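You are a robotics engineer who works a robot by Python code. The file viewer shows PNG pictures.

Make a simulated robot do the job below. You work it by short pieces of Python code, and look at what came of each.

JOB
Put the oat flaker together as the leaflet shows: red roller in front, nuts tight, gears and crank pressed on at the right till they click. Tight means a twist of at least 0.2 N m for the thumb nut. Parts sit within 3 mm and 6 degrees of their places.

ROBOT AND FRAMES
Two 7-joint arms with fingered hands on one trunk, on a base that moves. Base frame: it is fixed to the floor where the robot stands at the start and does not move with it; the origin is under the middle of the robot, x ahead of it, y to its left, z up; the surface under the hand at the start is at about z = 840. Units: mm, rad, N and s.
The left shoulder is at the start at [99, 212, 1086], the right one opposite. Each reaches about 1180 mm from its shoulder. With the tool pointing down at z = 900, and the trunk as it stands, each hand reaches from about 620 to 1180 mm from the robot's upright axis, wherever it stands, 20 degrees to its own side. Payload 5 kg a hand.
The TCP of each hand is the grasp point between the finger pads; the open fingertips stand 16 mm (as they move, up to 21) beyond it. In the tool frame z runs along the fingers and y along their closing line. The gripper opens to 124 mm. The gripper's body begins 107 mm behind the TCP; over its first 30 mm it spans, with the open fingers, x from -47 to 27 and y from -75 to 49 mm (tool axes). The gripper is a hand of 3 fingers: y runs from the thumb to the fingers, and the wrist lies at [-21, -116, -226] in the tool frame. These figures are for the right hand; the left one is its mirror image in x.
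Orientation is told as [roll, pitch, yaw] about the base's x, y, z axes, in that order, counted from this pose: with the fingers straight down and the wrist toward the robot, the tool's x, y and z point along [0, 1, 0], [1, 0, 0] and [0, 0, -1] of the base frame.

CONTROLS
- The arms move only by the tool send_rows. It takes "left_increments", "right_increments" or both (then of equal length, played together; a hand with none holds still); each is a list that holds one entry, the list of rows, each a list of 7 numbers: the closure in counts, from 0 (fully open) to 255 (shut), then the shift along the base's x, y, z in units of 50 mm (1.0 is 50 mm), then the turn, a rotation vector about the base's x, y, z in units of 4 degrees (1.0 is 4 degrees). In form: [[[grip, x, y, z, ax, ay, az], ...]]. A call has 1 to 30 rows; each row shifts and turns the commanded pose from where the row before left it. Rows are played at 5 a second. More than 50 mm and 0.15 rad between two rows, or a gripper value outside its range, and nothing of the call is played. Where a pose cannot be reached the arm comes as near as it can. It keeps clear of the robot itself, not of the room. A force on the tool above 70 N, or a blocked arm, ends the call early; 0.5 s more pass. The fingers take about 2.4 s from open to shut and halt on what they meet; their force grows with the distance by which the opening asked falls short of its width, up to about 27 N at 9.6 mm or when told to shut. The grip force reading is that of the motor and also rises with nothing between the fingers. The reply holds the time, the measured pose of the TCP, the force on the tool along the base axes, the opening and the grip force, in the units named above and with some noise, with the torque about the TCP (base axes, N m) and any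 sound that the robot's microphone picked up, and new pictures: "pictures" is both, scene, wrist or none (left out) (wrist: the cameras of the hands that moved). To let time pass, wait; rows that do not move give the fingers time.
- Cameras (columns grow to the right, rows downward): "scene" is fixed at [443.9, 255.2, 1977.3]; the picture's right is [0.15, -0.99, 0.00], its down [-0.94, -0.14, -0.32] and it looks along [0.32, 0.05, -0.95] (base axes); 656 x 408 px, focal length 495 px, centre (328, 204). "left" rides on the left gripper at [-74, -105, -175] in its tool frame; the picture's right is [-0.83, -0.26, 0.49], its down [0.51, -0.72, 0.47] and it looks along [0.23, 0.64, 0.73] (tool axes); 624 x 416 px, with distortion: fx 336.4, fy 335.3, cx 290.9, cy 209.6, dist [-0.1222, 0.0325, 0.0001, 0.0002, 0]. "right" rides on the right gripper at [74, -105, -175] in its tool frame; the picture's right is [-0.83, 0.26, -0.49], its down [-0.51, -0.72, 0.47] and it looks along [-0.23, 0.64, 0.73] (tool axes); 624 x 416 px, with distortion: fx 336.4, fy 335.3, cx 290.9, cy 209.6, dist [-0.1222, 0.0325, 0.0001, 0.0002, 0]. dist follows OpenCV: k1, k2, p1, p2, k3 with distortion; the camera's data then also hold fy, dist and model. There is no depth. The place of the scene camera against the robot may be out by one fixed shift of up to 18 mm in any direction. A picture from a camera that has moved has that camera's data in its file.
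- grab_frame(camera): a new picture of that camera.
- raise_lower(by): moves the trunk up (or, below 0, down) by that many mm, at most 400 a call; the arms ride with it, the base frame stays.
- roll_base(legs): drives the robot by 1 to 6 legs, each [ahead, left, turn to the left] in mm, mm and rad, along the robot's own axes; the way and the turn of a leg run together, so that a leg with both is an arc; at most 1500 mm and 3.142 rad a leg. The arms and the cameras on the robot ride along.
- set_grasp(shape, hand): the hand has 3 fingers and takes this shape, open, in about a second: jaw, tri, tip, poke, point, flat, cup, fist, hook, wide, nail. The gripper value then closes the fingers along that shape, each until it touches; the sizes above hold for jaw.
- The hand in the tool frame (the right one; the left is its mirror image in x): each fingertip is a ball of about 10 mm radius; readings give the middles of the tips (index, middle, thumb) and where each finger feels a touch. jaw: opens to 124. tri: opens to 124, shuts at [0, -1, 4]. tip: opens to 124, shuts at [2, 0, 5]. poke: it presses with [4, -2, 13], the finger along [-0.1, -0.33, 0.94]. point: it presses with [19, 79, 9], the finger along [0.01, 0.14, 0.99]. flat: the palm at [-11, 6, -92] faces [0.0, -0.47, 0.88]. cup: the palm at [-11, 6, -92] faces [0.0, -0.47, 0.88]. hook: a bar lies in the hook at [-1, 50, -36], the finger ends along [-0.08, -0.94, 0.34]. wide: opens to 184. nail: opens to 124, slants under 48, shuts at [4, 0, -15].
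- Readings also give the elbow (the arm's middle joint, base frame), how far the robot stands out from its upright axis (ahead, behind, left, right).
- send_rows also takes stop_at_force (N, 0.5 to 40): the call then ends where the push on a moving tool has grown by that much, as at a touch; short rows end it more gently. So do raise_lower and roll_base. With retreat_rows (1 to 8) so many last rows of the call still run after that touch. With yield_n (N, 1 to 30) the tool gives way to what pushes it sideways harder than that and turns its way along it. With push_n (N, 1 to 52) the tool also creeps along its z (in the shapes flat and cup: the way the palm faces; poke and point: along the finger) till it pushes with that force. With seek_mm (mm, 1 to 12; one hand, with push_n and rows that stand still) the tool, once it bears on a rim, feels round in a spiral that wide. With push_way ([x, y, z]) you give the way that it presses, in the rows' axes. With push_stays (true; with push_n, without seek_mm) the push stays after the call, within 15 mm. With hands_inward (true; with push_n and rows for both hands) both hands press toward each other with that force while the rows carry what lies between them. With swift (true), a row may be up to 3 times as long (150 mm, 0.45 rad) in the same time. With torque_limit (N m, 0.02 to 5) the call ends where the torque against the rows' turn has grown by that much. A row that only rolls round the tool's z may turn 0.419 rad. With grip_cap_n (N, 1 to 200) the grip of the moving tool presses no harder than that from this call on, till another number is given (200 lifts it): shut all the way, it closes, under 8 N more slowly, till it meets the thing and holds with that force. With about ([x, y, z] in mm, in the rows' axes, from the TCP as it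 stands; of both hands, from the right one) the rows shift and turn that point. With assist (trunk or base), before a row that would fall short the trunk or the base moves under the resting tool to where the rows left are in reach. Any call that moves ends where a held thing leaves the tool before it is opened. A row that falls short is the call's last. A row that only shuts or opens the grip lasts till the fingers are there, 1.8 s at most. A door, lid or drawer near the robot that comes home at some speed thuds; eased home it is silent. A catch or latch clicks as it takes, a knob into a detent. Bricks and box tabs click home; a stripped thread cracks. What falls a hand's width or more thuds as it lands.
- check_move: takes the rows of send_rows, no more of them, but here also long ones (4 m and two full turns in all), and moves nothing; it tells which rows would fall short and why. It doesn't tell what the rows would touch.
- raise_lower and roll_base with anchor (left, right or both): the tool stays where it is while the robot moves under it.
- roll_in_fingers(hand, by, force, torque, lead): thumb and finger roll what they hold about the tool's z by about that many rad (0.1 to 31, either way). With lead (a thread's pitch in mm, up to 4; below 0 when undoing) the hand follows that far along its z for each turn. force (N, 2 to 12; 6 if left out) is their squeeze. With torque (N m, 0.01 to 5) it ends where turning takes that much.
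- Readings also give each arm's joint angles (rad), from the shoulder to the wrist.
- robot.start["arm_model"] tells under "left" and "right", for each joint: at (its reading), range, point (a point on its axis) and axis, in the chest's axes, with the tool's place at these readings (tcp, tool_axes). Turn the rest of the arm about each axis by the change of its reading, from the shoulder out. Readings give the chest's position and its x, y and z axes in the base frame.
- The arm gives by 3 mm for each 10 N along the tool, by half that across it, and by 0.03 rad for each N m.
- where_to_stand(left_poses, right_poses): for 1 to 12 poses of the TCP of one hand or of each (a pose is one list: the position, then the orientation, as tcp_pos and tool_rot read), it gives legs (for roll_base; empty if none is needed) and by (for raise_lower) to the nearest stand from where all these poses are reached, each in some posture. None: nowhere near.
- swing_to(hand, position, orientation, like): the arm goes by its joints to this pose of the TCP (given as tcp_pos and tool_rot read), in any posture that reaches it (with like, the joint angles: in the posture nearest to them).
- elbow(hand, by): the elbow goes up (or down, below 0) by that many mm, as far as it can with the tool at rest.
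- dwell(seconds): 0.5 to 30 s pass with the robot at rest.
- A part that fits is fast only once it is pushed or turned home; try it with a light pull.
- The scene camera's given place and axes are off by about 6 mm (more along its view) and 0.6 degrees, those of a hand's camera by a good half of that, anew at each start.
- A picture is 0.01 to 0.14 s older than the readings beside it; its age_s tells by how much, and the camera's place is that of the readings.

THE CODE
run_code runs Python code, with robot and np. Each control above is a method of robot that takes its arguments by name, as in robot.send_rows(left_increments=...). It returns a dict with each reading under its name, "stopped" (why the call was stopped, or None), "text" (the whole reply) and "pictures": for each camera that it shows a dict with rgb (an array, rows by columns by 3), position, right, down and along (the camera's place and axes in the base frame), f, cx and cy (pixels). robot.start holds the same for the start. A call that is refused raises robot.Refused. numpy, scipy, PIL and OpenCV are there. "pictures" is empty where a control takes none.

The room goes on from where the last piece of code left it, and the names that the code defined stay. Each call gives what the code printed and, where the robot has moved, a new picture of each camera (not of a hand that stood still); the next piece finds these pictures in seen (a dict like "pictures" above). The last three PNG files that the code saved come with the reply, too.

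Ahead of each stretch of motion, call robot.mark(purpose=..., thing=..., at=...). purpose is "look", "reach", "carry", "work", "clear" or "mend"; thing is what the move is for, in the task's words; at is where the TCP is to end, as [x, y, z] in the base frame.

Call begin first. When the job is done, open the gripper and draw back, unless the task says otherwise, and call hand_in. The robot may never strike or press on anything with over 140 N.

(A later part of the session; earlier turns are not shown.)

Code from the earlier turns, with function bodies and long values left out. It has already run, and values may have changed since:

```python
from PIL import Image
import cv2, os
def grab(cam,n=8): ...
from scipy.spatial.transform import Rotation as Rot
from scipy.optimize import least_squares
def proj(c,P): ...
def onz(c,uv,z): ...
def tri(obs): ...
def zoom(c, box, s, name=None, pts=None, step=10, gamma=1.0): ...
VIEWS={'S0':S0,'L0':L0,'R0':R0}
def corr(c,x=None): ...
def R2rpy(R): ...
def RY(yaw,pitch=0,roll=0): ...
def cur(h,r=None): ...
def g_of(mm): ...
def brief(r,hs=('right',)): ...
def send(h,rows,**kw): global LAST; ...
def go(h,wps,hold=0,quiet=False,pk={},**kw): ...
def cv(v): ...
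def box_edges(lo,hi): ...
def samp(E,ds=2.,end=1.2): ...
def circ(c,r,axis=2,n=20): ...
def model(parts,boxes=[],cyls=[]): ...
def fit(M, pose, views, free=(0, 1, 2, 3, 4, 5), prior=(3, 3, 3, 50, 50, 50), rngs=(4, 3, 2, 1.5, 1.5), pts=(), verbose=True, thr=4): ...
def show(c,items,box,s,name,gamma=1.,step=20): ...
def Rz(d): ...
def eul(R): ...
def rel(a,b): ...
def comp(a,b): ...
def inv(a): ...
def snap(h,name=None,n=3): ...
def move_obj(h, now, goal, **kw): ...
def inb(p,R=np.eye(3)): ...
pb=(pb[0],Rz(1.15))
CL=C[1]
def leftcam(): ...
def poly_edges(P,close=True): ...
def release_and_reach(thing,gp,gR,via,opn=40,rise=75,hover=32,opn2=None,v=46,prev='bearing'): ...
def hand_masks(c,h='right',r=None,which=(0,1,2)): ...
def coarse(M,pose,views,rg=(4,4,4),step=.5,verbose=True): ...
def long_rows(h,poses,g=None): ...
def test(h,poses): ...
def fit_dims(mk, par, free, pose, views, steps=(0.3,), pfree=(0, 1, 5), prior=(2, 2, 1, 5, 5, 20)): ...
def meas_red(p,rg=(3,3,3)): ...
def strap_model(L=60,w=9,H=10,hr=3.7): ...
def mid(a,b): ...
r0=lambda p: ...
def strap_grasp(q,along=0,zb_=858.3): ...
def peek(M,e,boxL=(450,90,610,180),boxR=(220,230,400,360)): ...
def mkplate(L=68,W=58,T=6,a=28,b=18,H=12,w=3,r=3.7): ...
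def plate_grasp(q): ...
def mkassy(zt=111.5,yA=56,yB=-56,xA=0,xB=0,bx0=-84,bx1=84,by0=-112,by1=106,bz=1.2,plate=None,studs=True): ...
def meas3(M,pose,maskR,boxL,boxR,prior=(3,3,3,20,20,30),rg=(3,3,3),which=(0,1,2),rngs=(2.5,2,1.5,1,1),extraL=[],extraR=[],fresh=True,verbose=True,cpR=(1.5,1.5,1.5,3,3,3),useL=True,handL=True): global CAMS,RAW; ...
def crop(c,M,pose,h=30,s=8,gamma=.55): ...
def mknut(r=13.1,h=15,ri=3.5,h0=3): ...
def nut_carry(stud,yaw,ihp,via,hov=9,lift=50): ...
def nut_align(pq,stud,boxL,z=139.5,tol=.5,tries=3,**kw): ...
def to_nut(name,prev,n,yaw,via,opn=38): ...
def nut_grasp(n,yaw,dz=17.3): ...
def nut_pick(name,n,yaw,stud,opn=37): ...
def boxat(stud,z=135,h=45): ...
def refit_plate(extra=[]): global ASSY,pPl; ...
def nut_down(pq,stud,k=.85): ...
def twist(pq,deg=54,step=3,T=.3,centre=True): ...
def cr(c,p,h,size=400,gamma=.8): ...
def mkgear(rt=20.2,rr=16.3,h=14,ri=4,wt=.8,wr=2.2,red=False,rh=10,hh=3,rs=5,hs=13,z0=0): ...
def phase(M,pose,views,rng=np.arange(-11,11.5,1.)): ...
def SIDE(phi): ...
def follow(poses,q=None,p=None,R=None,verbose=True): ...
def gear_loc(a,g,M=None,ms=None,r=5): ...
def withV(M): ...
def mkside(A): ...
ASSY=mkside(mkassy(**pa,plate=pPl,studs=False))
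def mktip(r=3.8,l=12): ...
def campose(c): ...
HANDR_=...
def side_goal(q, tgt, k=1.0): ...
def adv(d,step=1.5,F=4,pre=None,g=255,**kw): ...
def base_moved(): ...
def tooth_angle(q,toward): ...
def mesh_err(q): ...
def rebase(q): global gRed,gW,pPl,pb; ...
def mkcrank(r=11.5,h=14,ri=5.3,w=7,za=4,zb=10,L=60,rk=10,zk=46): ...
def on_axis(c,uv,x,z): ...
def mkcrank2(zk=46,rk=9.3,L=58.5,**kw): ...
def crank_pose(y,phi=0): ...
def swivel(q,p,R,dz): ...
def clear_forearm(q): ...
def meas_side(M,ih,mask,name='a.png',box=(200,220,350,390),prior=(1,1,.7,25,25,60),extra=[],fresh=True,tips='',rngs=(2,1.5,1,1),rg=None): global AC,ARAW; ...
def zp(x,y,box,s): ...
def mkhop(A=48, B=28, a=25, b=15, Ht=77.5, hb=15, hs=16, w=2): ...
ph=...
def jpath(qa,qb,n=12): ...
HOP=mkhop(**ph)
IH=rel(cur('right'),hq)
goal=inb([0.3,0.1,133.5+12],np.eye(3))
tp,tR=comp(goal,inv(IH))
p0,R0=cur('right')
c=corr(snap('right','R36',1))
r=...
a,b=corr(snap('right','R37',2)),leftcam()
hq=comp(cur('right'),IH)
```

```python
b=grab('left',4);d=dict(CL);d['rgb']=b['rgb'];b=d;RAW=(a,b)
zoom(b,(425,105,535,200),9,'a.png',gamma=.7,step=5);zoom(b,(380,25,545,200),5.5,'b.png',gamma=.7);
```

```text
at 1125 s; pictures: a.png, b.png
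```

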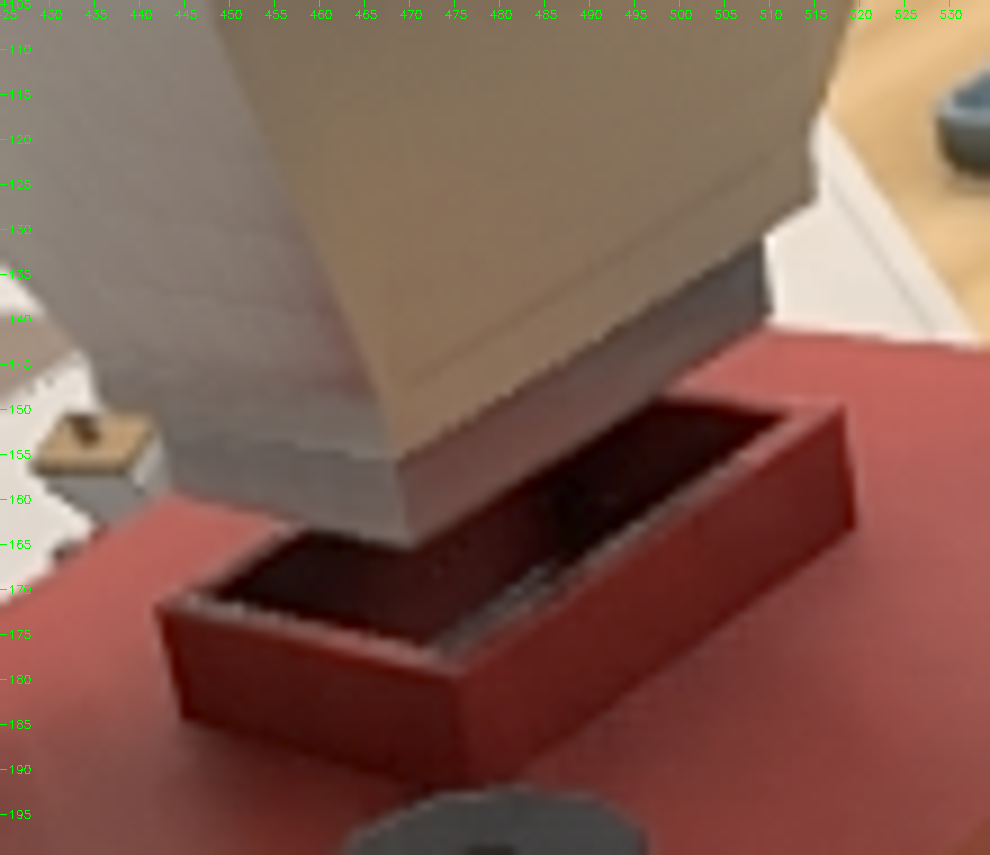

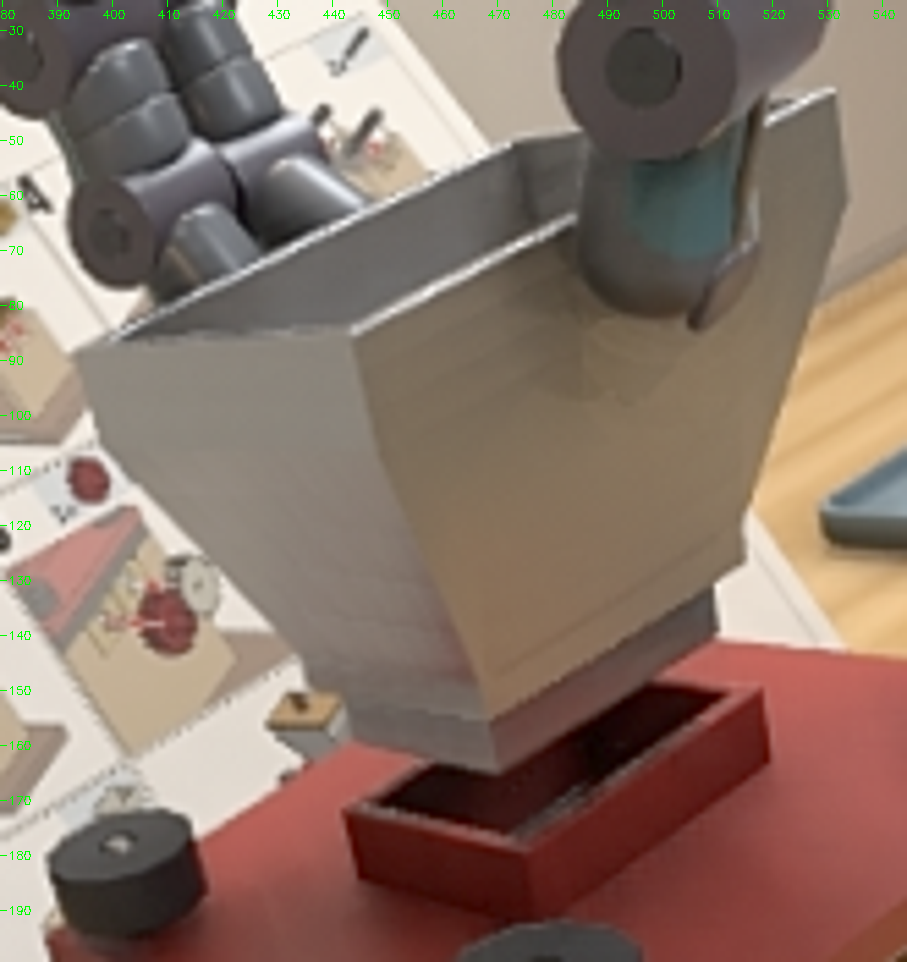

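```python
def mkhop(A=49,B=29,a=25,b=15,a2=29,b2=19,Ht=78,hb=15,hs=12,h2=18,w=2.6):
    L=[(b,a,0),(b,a,hs),(b2,a2,hs),(b2,a2,h2),(B,A,Ht-hb),(B,A,Ht)];E=[]
    sg=[(-1,-1),(1,-1),(1,1),(-1,1)]
    for k,(x,y,z) in enumerate(L):
        if k in (0,2,5): E+=poly_edges([(i*x,j*y,z) for i,j in sg])
        if k in (0,2,3,4): E+=[(np.array([i*x,j*y,z],float),np.array([i*L[k+1][0],j*L[k+1][1],L[k+1][2]],float)) for i,j in sg]
    E+=poly_edges([(i*(B-w),j*(A-w),Ht) for i,j in sg])
    Bx=[((-b,-a,0),(b,a,hs)),((-B,-A,Ht-hb),(B,A,Ht)),((-b2,-a2,hs),(b2,a2,h2))]
    for t in np.linspace(0,1,20,endpoint=False):
        x,y,z=b2+(B-b2)*t,a2+(A-a2)*t,h2+(Ht-hb-h2)*t;Bx.append(((-x+.2,-y+.2,z),(x-.2,y-.2,Ht-1)))
    return model([samp(E,2.)],boxes=Bx)
hq=comp(cur('right'),IH)
def f(x):
    A,B,a_,b_,a2,b2,Ht,hs=x[6:];p=hq[0]+x[:3];R=Rot.from_rotvec(x[3:6]/1000).as_matrix()@hq[1]
    obs=[(b,(-b_,a_,0),(470.3,165.6)),(b,(b_,a_,0),(443.7,159.5)),(b,(-b_,-a_,0),(510.3,140)),(b,(-b2,a2,hs),(468.3,156)),(b,(-b2,-a2,hs),(515.3,126.5)),(b,(b2,a2,hs),(435.7,150)),
      (b,(-B,A,Ht),(443.5,84.7)),(b,(B,A,Ht),(393.3,88.5)),(b,(-B,-A,Ht),(531.3,40.3)),(b,(B,-A,Ht),(473.5,50.5)),(a,(B,A,Ht),(244.6,207.2)),(a,(-B,A,Ht),(208.5,281.6))]
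    return np.concatenate([(proj(c,p+R@np.array(P))-u)/.5 for c,P,u in obs]+[x[:3]/3,x[3:6]/20,[(B-29)/.3],(x[6:]-[49,29,25,15,29,19,78,12])/3])
s=least_squares(f,np.r_[np.zeros(6),49,29,25,15,29,19,78,12]);print(s.x.round(2),s.fun[:24].round(1)*.5)
ph=dict(zip('A B a b a2 b2 Ht hs'.split(),s.x[6:]));HOP=mkhop(**ph)
hq=(hq[0]+s.x[:3],Rot.from_rotvec(s.x[3:6]/1000).as_matrix()@hq[1])
hq2=meas3(HOP,hq,[],(385,25,600,240),(120,170,400,416),fresh=False,rg=(1,1,1))
for u in [(475.3,180),(441.7,171.8),(518.5,149.3),(473,176.5),(447,171),(512.5,150.7)]: print(rel(pb,(onz(CAMS[1],np.array(u),pb[0][2]+132.4),np.eye(3)))[0].round(1))
```

```text
[ 1.25  0.68 -0.99 11.52  0.6  -4.37 47.99 28.84 25.55 15.15 29.32 18.62 76.94 11.23] [ 0.   -0.35  0.3   0.35  0.35 -0.05 -0.15 -0.3   0.15  0.25 -0.    0.05  0.45  0.25  0.25 -0.35  0.3   0.6  -0.6  -0.45 -0.3  -0.4   0.05 -0.5 ]
  coarse [-0.5  1.   0. ] score 372.0 next 322.2 [ 0.  -1.  -0.5]
  obj [-0.92  0.56  0.67  4.35  6.6  -4.4 ] sd [0.23 0.27 0.17 2.86 2.74 3.13]
  cam [-0.26 -0.11  0.34 -0.81  0.33 -0.07] sd [0.45 0.36 0.36 1.32 1.53 1.01]
  cam [-0.15 -0.   -0.15  0.02  0.09 -0.03] sd [0.15 0.13 0.16 0.41 0.38 0.42]
  n [253, 310, 645, 891] med px 0.2
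in base [ -1.48   2.31 146.51] [ 1.25  0.41 -0.77] in hand [ 1.68 -1.45 76.12]
[-17.2  26.3 132.4]
[ 22.2  26.1 132.4]
[-15.8 -32.8 132.4]
[-11.3  22.2 132.4]
[ 18.4  23.1 132.4]
[-12.5 -29.  132.4]
at 1125 s; pictures: a.png, b.png
```

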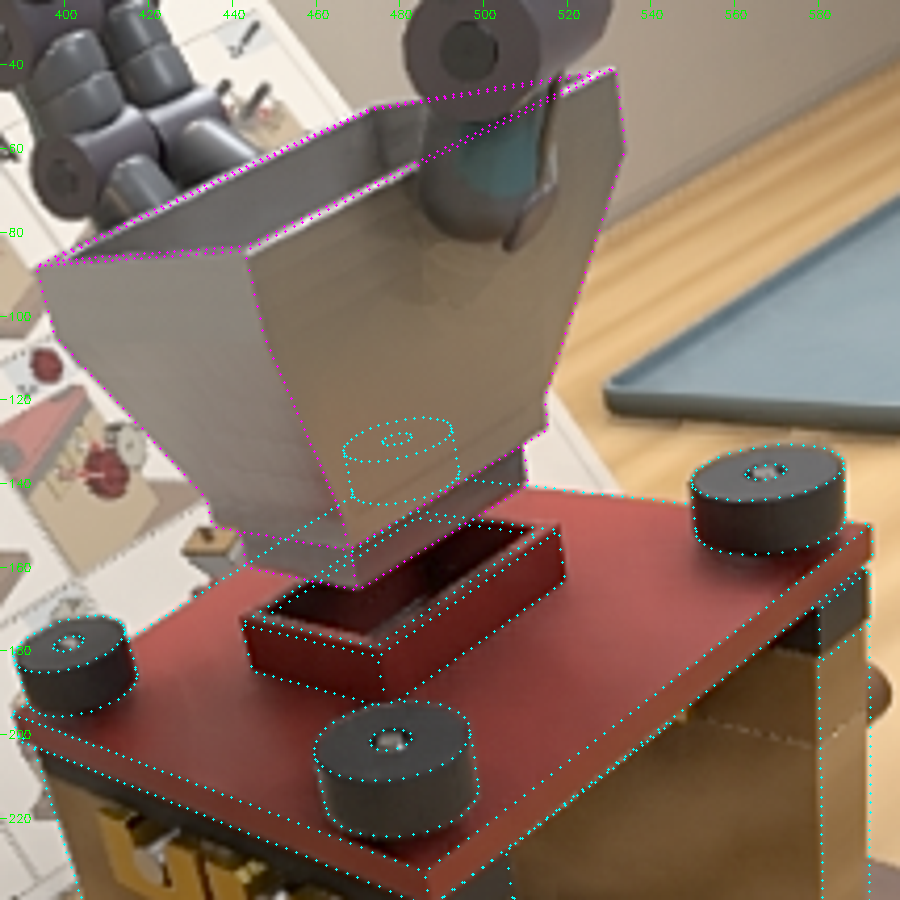

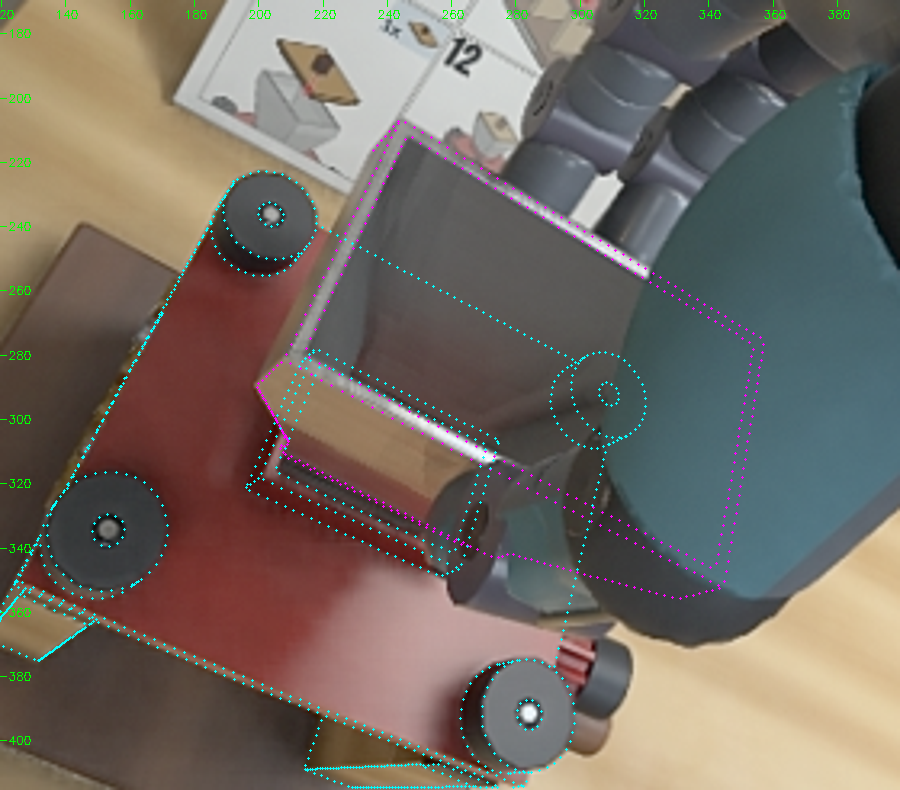

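```python
g=inb([0.3,0.0,137.3],np.eye(3));t=move_obj('right',hq2,g);IH=rel(cur('right'),hq2)
r=go('right',[t],pk=dict(n=3),hold=1,stop_at_force=3)
hq3=meas3(HOP,comp(cur('right'),IH),[],(410,90,560,240),(150,230,330,380),rg=(1.5,1.5,1.5))
```

```text
t 1128.3 stopped: None
  right p [770.5, 732.8, 1077.6] rpy [-1.49 -0.52  0.86] F [-0.4, 0.0, -1.1] T [0.01, 0.05, 0.01] open 52.0 ff 10.3
   tips [[12.9, 35.1, 4.9], [-12.5, 35.7, 4.9], [0.7, -37.9, 3.0]] elbow [652.5, 273.7, 1312.8] q [2.059, -0.099, -1.592, 1.559, 0.993, -1.607, 1.625]
   > right_touch: [[13.5, 27.8, 4.8], [-12.3, 28.0, 5.6], [1.5, -30.3, 3.2]]
   > right joints allow a turn about the tool's z of: [1.222, -2.967]
  coarse [-1.  -0.5  1.5] score 364.3 next 349.2 [ 0. -1.  0.]
  obj [ 0.25  0.35 -0.19  6.23  0.08  0.06] sd [0.25 0.29 0.18 3.16 2.97 3.17]
  cam [ 0.09 -0.28 -0.13 -0.71  0.25  0.54] sd [0.44 0.35 0.36 1.29 1.52 1.01]
  cam [-0.15  0.01 -0.16  0.03  0.1  -0.02] sd [0.15 0.13 0.16 0.41 0.38 0.42]
  n [249, 307, 633, 847] med px 0.2
in base [ -0.3    0.41 137.69] [0.01 0.29 0.08] in hand [ 1.51 -2.2  74.81]
at 1129 s; pictures: scene, right, a.png, b.png
```

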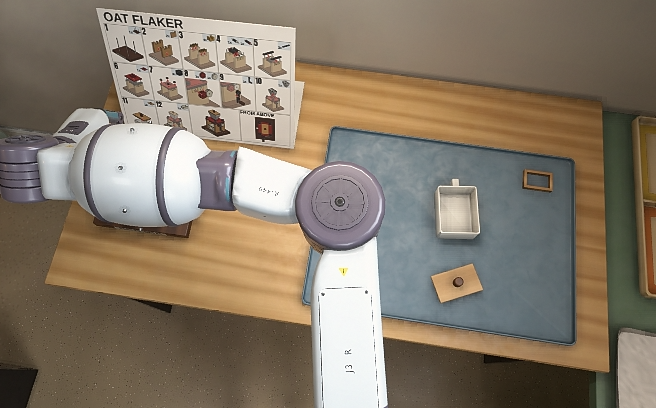

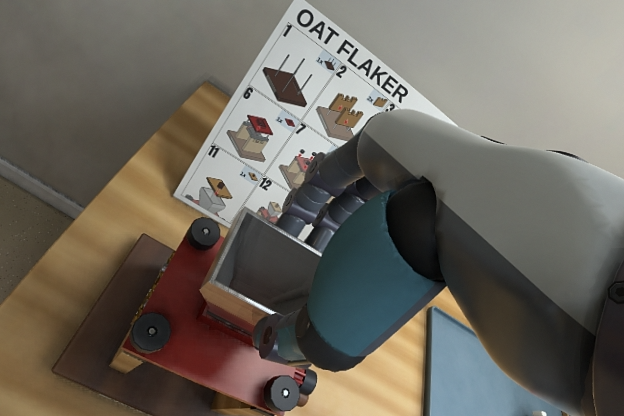

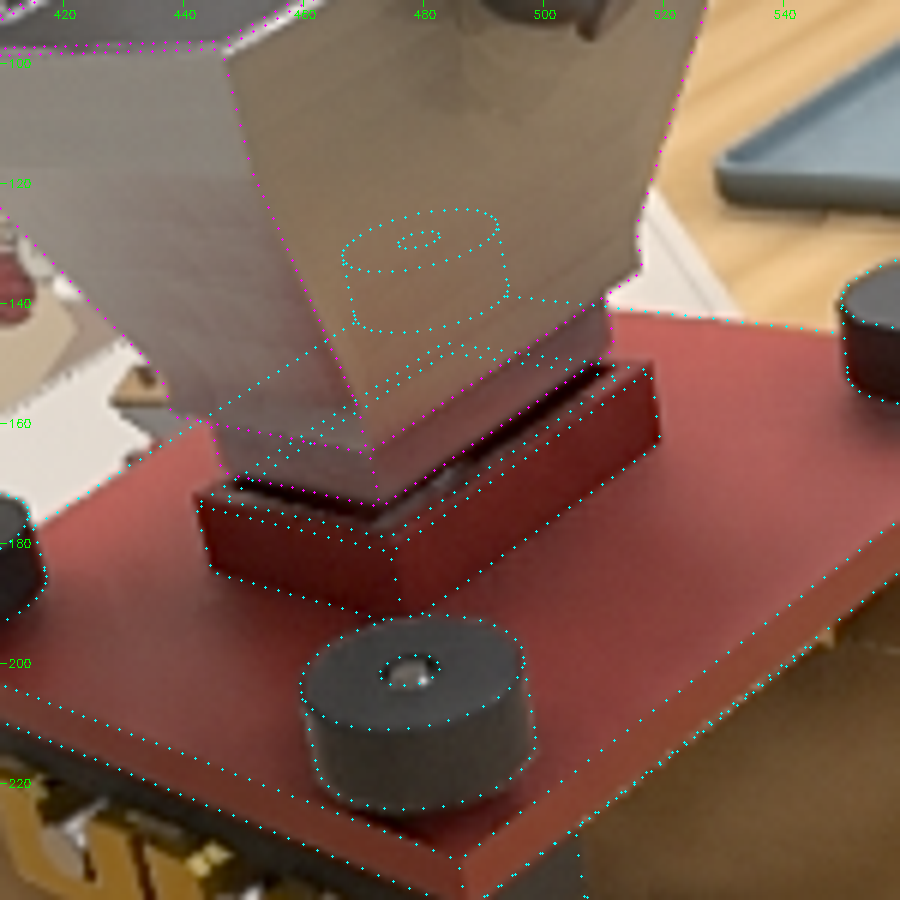

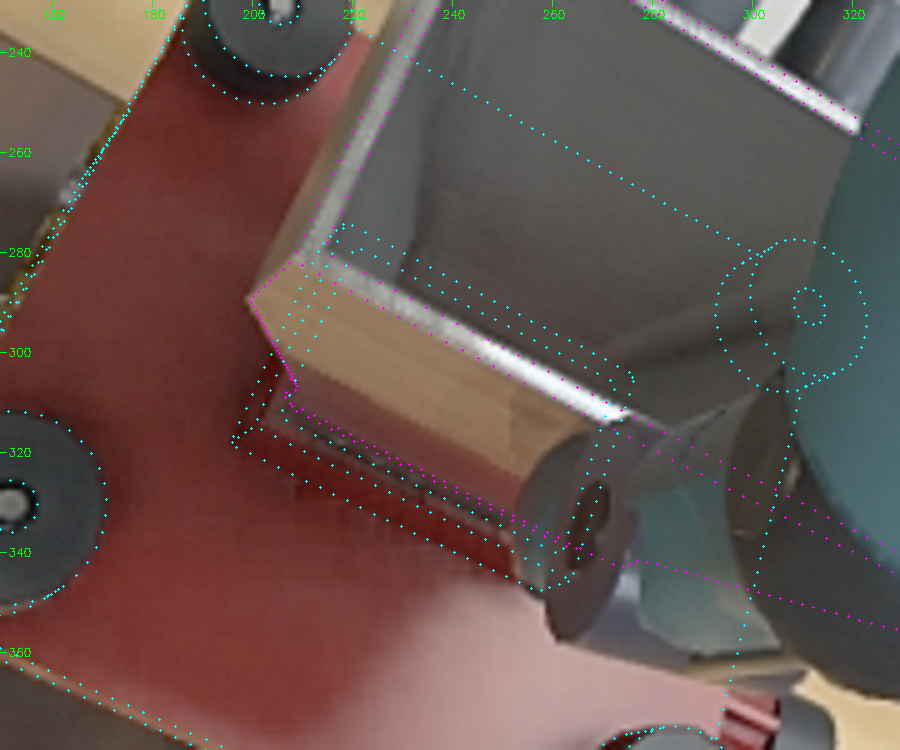

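```python
IH=rel(cur('right'),hq3)
rows=[[255,.6/50,-.5/50,-1/50,0,0,0]]+[[255,0,0,-2.6/50,0,0,0]]*7
r=send('right',rows,stop_at_force=4);brief(r);e=comp(cur('right'),IH);print(rel(pb,e)[0])
hq4=meas3(HOP,e,[],(400,40,580,240),(150,230,330,380),rg=(1.5,1.5,2))
```

```text
t 1133.2 stopped: stopped in row 8 (right hand): the force on the tool changed by as much as was asked; the commanded pose now lies on the row's line, as far along as the tool got
  right p [770.4, 730.9, 1064.5] rpy [-1.38 -0.57  0.69] F [-0.7, 1.7, -0.4] T [0.04, -0.03, 0.01] open 47.8 ff 10.8
   tips [[12.4, 33.1, 4.5], [-12.3, 33.3, 5.1], [0.8, -36.6, 4.0]] elbow [653.5, 268.8, 1308.1] q [2.033, -0.094, -1.609, 1.564, 0.974, -1.593, 1.635]
   > right_touch: [[13.9, 28.5, 5.6], [-12.4, 28.1, 4.6], [1.2, -30.1, 3.9]]
   > right joints allow a turn about the tool's z of: [1.222, -3.142]
   > stopped in row 8 (right hand): the force on the tool changed by as much as was asked; the commanded pose now lies on the row's line, as far along as the tool got
[ -0.35  -1.33 124.59]
  coarse [ 0.  -0.5 -1.5] score 335.6 next 315.8 [-1.  0.  0.]
  obj [-0.17  1.39  0.14 16.22  3.11  8.92] sd [0.27 0.3  0.19 3.37 3.26 3.1 ]
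  cam [-0.23 -0.11  0.15 -0.53  0.55 -0.12] sd [0.44 0.36 0.34 1.36 1.55 0.99]
  cam [-0.17  0.01 -0.19 -0.    0.1  -0.05] sd [0.15 0.13 0.17 0.41 0.38 0.43]
  n [245, 277, 602, 789] med px 0.19
in base [ -0.51  -0.44 123.23] [1.05 0.4  0.42] in hand [ 2.44 -2.37 76.14]
at 1134 s; pictures: scene, right, a.png, b.png
```

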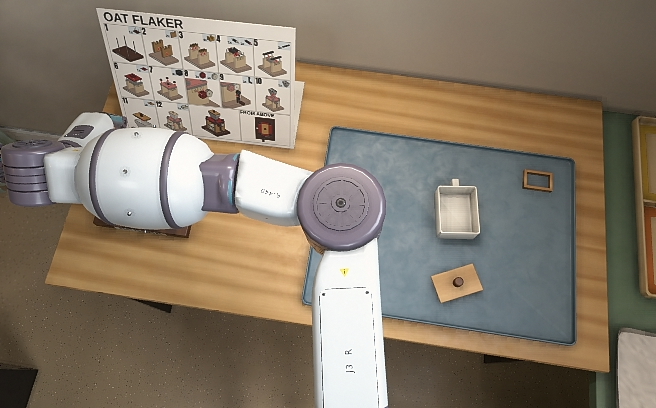

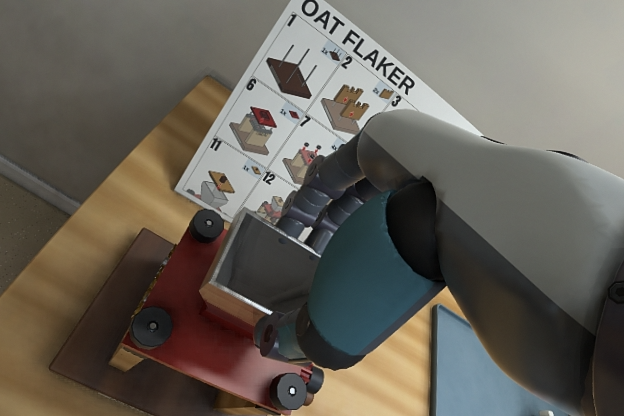

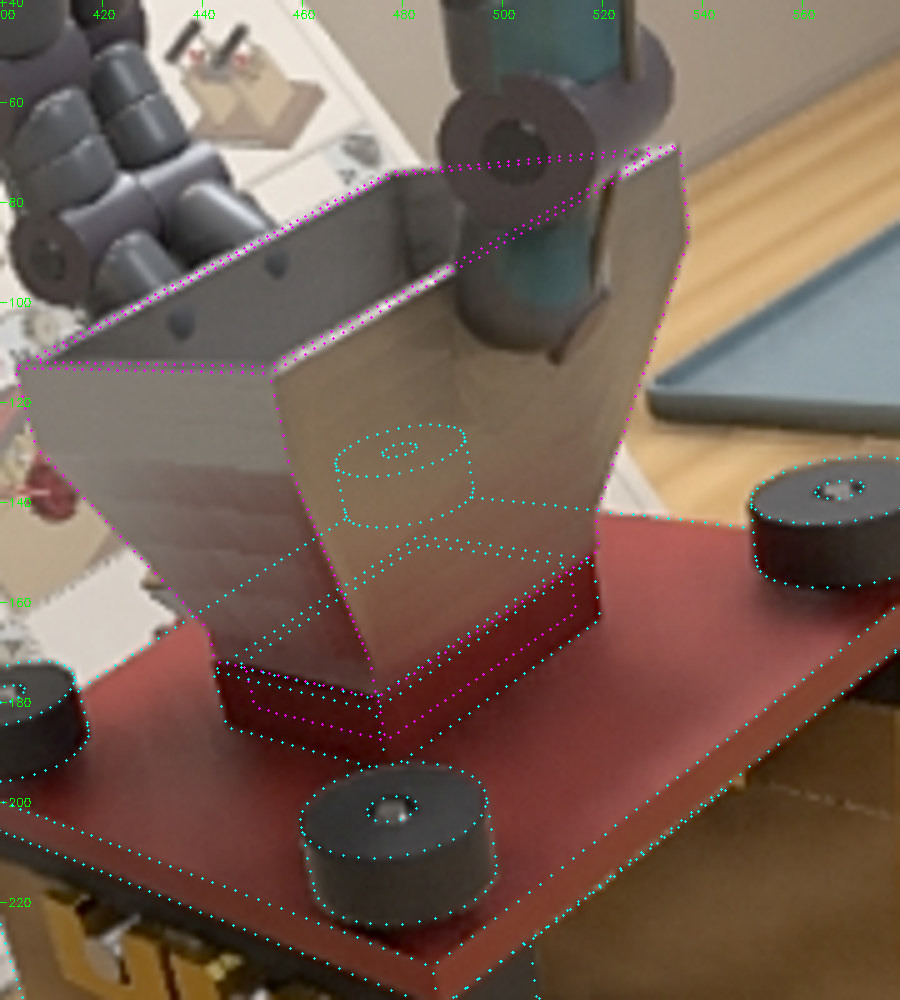

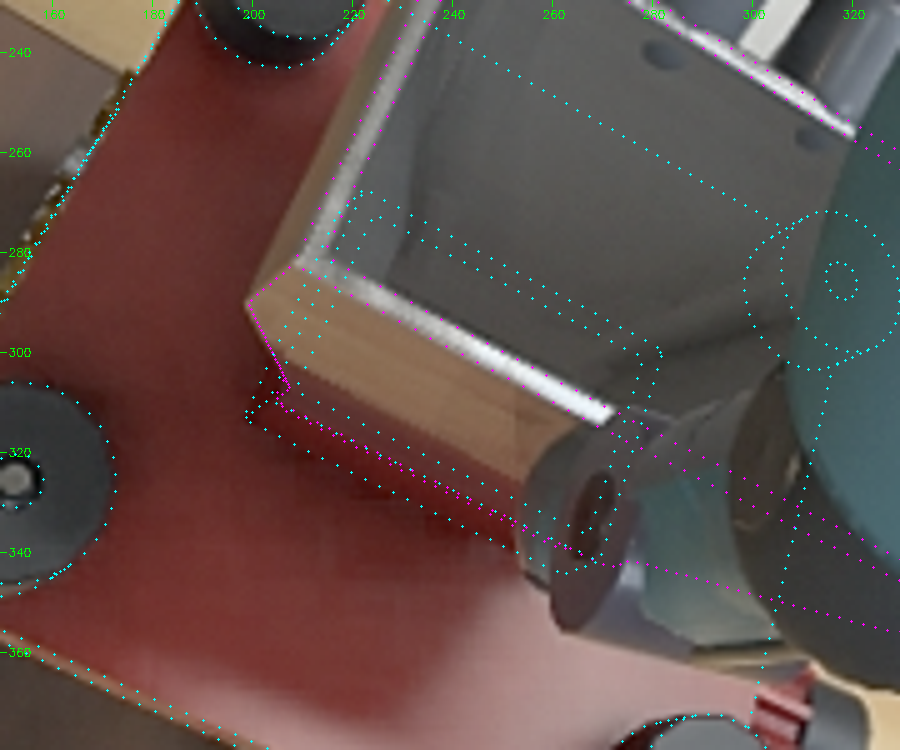

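```python
VIEWS['S2']=grab('scene',6)
L=[]
for k in VIEWS:
    if k[0] in 'R':
        c=cv(k);u=proj(c,np.array([[676,8,860.]]))[0]
        if 10<u[0]<614 and 10<u[1]<406: L.append(k);print(k,u.round(),np.linalg.norm(c['position']-[676,8,860]).round())
ims=[cr(cv(k),[676,8,860],int(336*75/np.linalg.norm(cv(k)['position']-[676,8,860])*1.2),330) for k in L]+[cr(cv('S2'),[676,8,860],36,330)]
for im,k in zip(ims,L+['S2']): cv2.putText(im,k,(250,320),0,.7,(255,0,0),2)
while len(ims)%4: ims.append(ims[0]*0)
Image.fromarray(np.vstack([np.hstack(ims[i:i+4]) for i in range(0,len(ims),4)])).save('a.png')
```

```text
R7 [274. 181.] 444.0
R8 [305. 142.] 390.0
R11 [37. 74.] 324.0
R12 [36. 31.] 296.0
R13 [192.  36.] 396.0
R14 [386. 259.] 338.0
R19 [469. 364.] 407.0
R21 [237. 145.] 303.0
R26 [320. 211.] 296.0
at 1137 s; pictures: a.png
```

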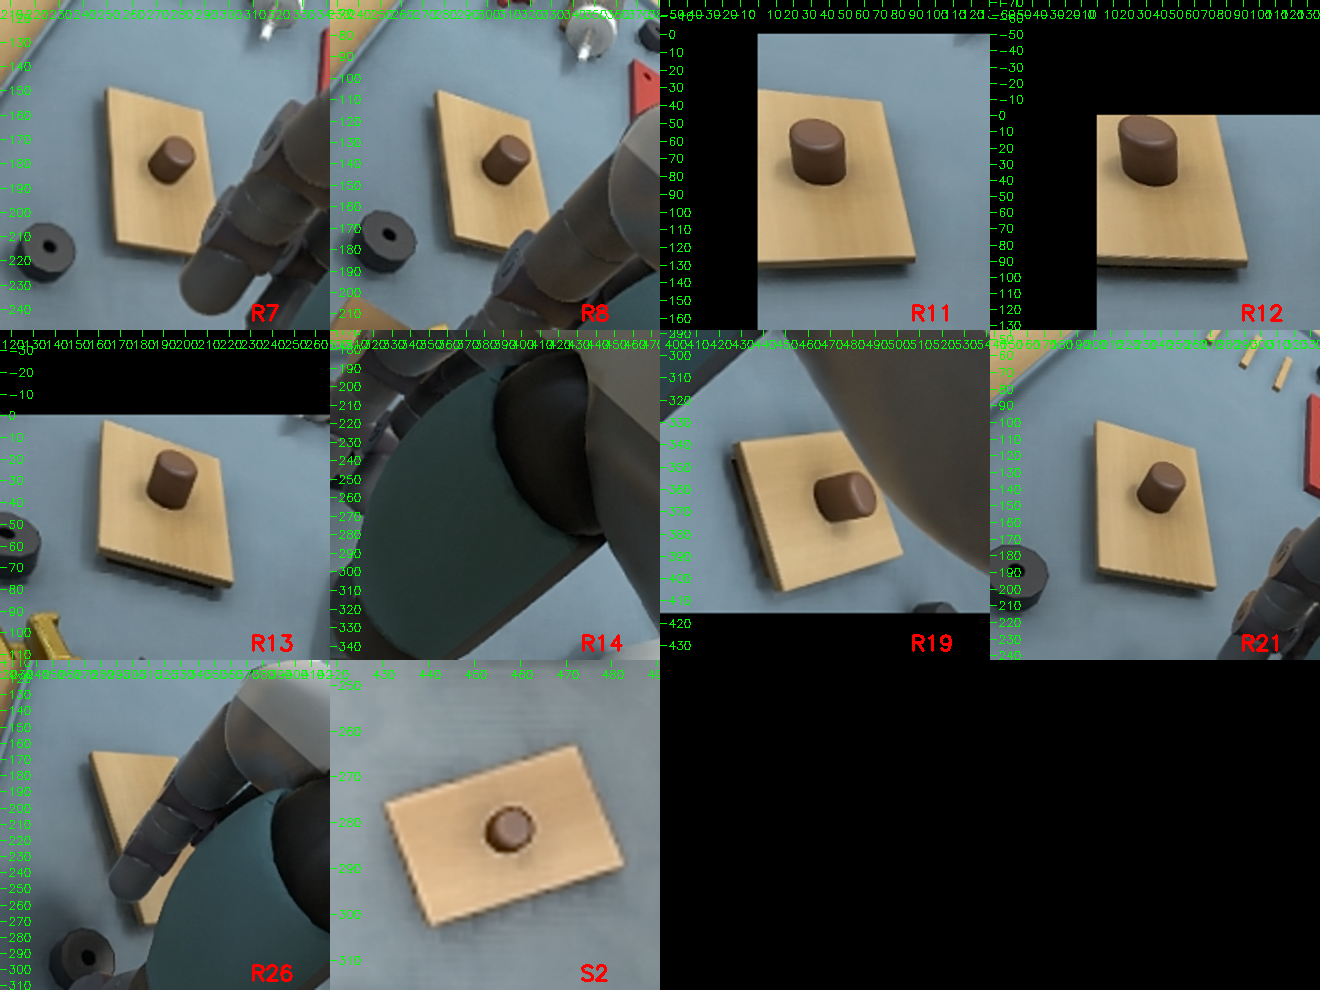

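```python
def mklid(A=51,B=31,t=5,a=45,b=26,hp_=6,r=10,hk=22,fil=1.5):
    # origin: centre of the board's top face; long axis y
    E=box_edges((-B,-A,-t),(B,A,0));E+=poly_edges([(-b,-a,-t-hp_),(b,-a,-t-hp_),(b,a,-t-hp_),(-b,a,-t-hp_)])
    return model([samp(E,2.5),circ((0,0,0),r,n=24),circ((0,0,hk-fil/2),r-fil/3,n=24)],boxes=[((-B,-A,-t),(B,A,0)),((-b,-a,-t-hp_),(b,a,-t))],cyls=[(np.zeros(3),r,2,0,hk-fil)])
c21,c19,c13=cv('R21'),cv('R19'),cv('R13')
zoom(c21,(190,85,290,215),7,'a.png',gamma=.7);zoom(c19,(410,320,520,416),8,'b.png',gamma=.7);zoom(c13,(150,0,235,95),9,'c.png',gamma=.7);
```

```text
at 1137 s; pictures: a.png, b.png, c.png
```

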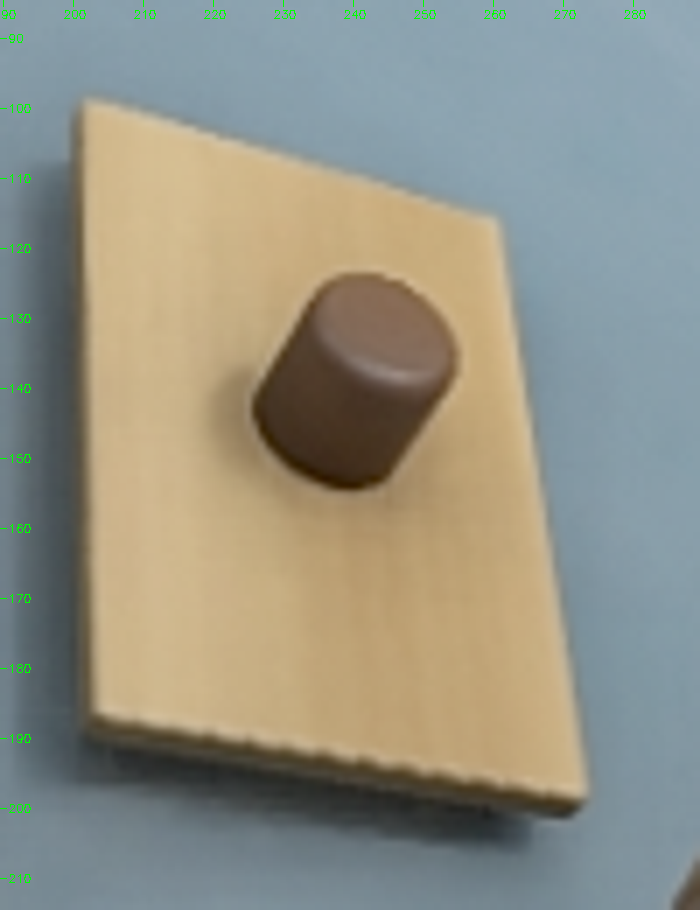

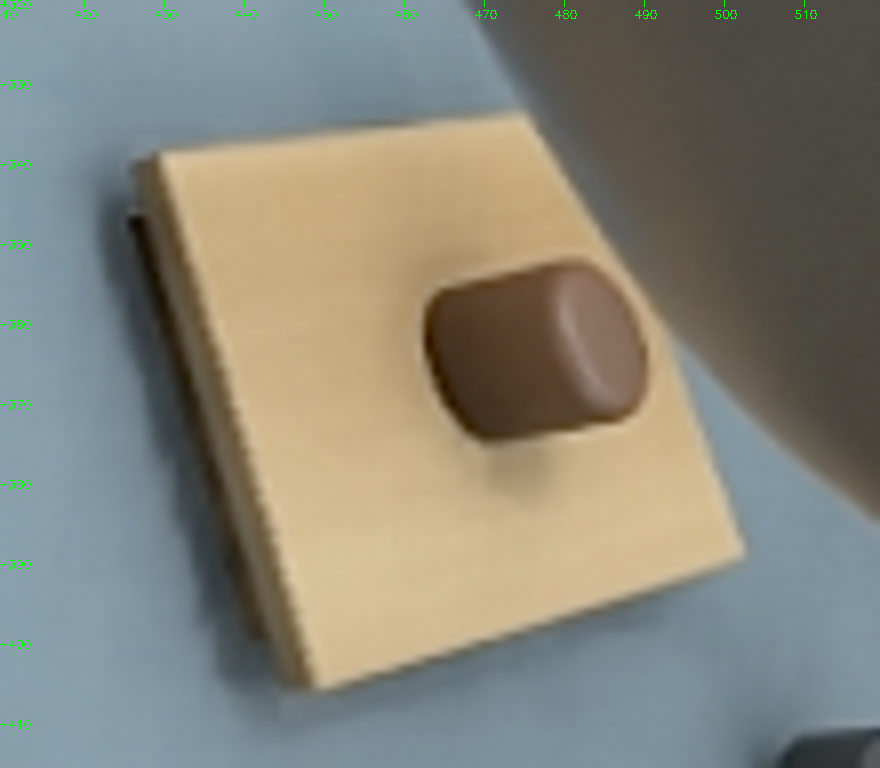

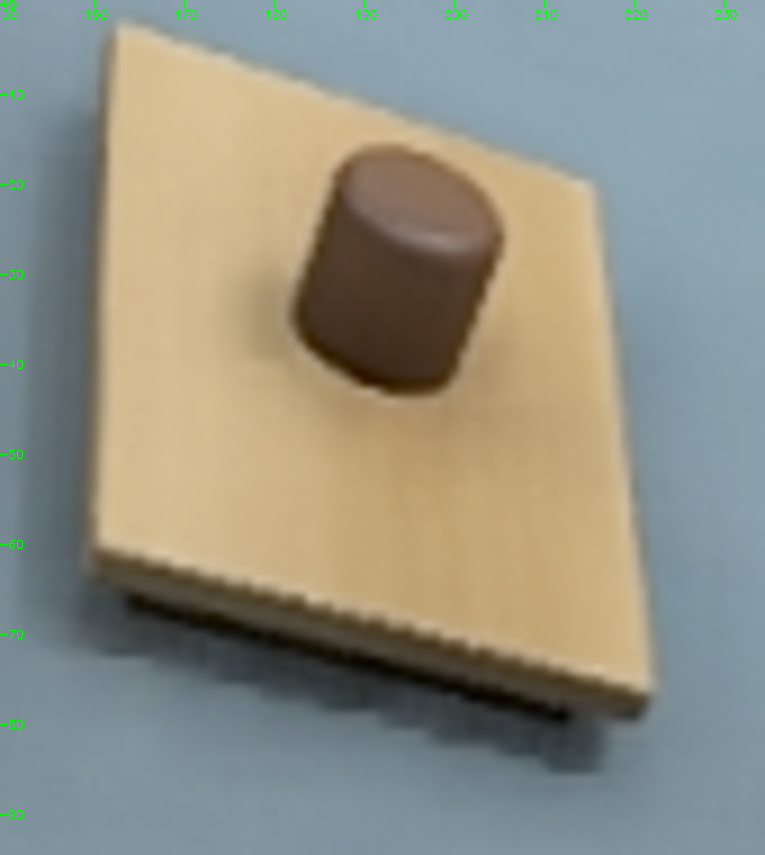

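```python
C=[tri([(c21,(201.3,98.3)),(c13,(162.5,1.3)),(c19,(448.8,405.5))]),tri([(c21,(260.5,115.3)),(c13,(215.5,19.8)),(c19,(429.3,338.5))]),tri([(c21,(273.5,198)),(c13,(222.3,76.3)),(c19,(475,333.5))]),tri([(c21,(202.3,186.3)),(c13,(159.8,60)),(c19,(502.8,388.7))])]
for x in C:print(x)
P=np.array([x[0] for x in C]);cen=P.mean(0);d=(P[0]+P[1]-P[2]-P[3])/2;print(cen,np.linalg.norm(d),np.linalg.norm((P[1]+P[2]-P[0]-P[3])/2),np.degrees(np.arctan2(d[1],d[0])))
yl=np.degrees(np.arctan2(d[1],d[0]))-90
lp=(cen,Rz(yl));pl=dict(A=50.5,B=31,t=5,a=45,b=26,hp_=6,r=10,hk=22)
vs=[(c21,[]),(c19,[]),(c13,[]),(cv('R11'),[])]
pl=fit_dims(mklid,pl,['A','B','t','hp_','r','hk'],lp,vs,pfree=(0,1,2,5),prior=(2,2,1.5,5,5,20));LID=mklid(**pl)
lp2=fit(LID,lp,[vs[0]],free=(0,1,5));show(c21,[(LID,lp2)],(190,85,290,215),7,'a.png',.7)
lp3=fit(LID,lp,[vs[1]],free=(0,1,5));show(c19,[(LID,lp3)],(410,320,520,416),8,'b.png',.7)
```

```text
(array([626.13,  39.27, 858.45]), [[0.2, -0.5], [-0.5, 0.3], [-0.0, -0.5]])
(array([681.31,  65.64, 858.6 ]), [[0.1, -0.0], [-0.3, -0.0], [-0.0, -0.3]])
(array([724.09, -18.67, 853.4 ]), [[-1.5, -1.3], [-0.5, 1.1], [0.5, -1.6]])
(array([668.93, -51.25, 858.44]), [[0.5, 0.1], [-0.3, -0.1], [-0.0, 0.1]])
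[675.11   8.75 857.22] 97.35875618533359 62.59231291969327 116.08366560256005
{'A': np.float64(50.25), 'B': np.float64(30.91), 't': np.float64(4.68), 'a': 45, 'b': 26, 'hp_': np.float64(6.85), 'r': np.float64(9.84), 'hk': np.float64(20.45)} [[675.6, 8.3, 857.2], [675.8, 5.0, 857.0], [675.1, 9.9, 856.9], [673.6, 9.0, 855.6]]
fit dx [ 0.5  -0.39  0.    0.    0.   -9.5 ] sd [0.05 0.07 1.94] n [241] med px 0.135
fit dx [ 0.56 -3.56  0.    0.    0.   -8.58] sd [0.06 0.09 1.97] n [214] med px 0.08
at 1137 s; pictures: a.png, b.png
```

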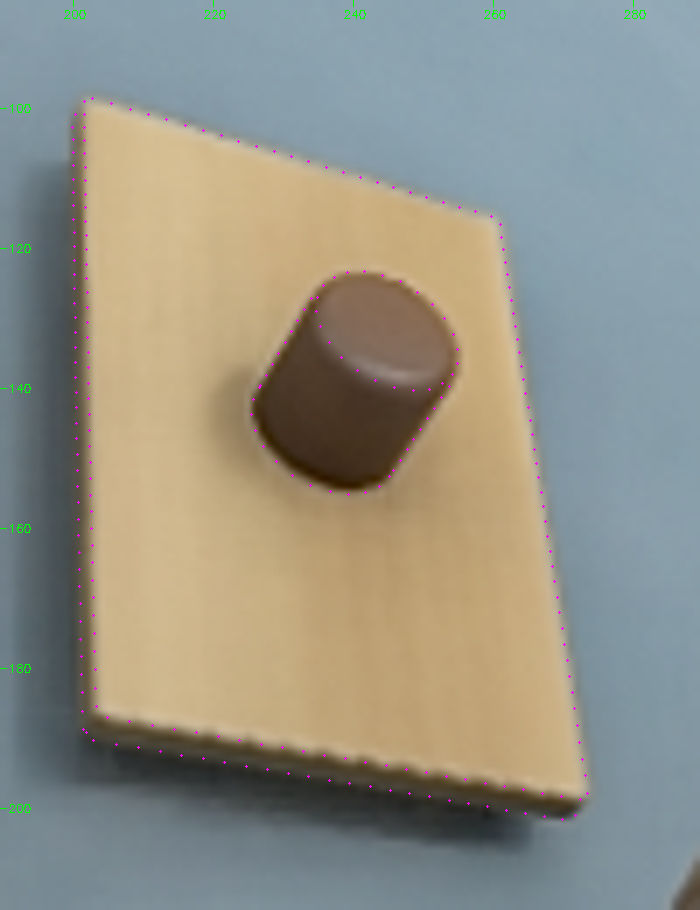

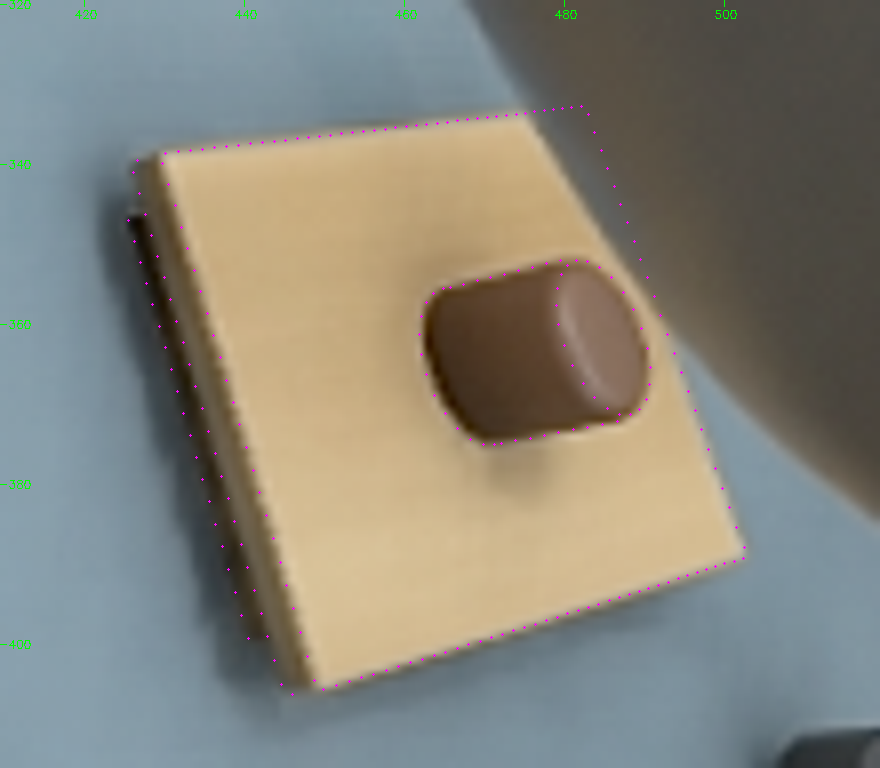

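```python
lp=(np.array([675.6,7.3,858.]),Rz(25.5))
gR=RY(25.5);gp=lp[0]+[0,0,18.5]+gR[:,1]*1.2
r=release_and_reach('lid',gp,gR,[(np.array([745,560,1112.]),RY(5),g_of(60))],opn=74,rise=48,hover=26,opn2=42,prev='hopper')
c=corr(snap('right','R38',2));b=leftcam()
q=fit(LID,coarse(LID,lp,[(c,hand_masks(c)+HANDR_)],(4,4,0)),[(c,hand_masks(c)+HANDR_)],free=(0,1,2,5),prior=(3,3,1,5,5,30));print(q[0],eul(q[1]),rel(cur('right'),q)[0])
show(c,[(LID,q)],(160,180,400,400),4,'a.png',.7)
hs_=fit(HOP,inb([0,0,123.2],np.eye(3)),[(b,[])],prior=(1,1,.5,10,10,20));print(rel(pb,hs_)[0],eul(rel(pb,hs_)[1]));show(b,[(HOP,hs_)],(390,40,590,240),4.5,'b.png',.7)
```

```text
released 73.6 [-0.1, 0.5, -0.4] None
t 1144.0 stopped: None
  right p [678.0, 7.6, 898.9] rpy [ 0.4   0.06 25.5 ] F [0.4, -0.1, 0.5] T [0.01, -0.01, -0.02] open 42.1 ff 0.0
   tips [[11.8, 31.4, 4.9], [-11.7, 29.8, 5.2], [0.3, -30.4, 3.6]] elbow [228.6, -284.4, 1266.2] q [1.714, 1.531, -1.681, 2.147, 1.162, -0.637, 0.314]
   > right joints allow a turn about the tool's z of: [2.443, -3.316]
  coarse [ 0.  -2.5  0. ] score 100.3 next 78.0 [ 2.  -2.5  0. ]
fit dx [ 1.46 -0.1  -2.99  0.    0.    1.41] sd [0.18 0.07 0.36 2.4 ] n [160] med px 0.19
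[677.06   4.7  855.01] [ 0.    0.   25.58] [-2.52 -2.06 43.87]
fit dx [-0.08 -1.   -0.94  9.67 16.83  3.21] sd [0.28 0.33 0.14 1.41 2.04 2.23] n [444] med px 0.33
[ -0.09  -1.   122.26] [0.57 0.96 0.19]
at 1145 s; pictures: scene, right, a.png, b.png
```

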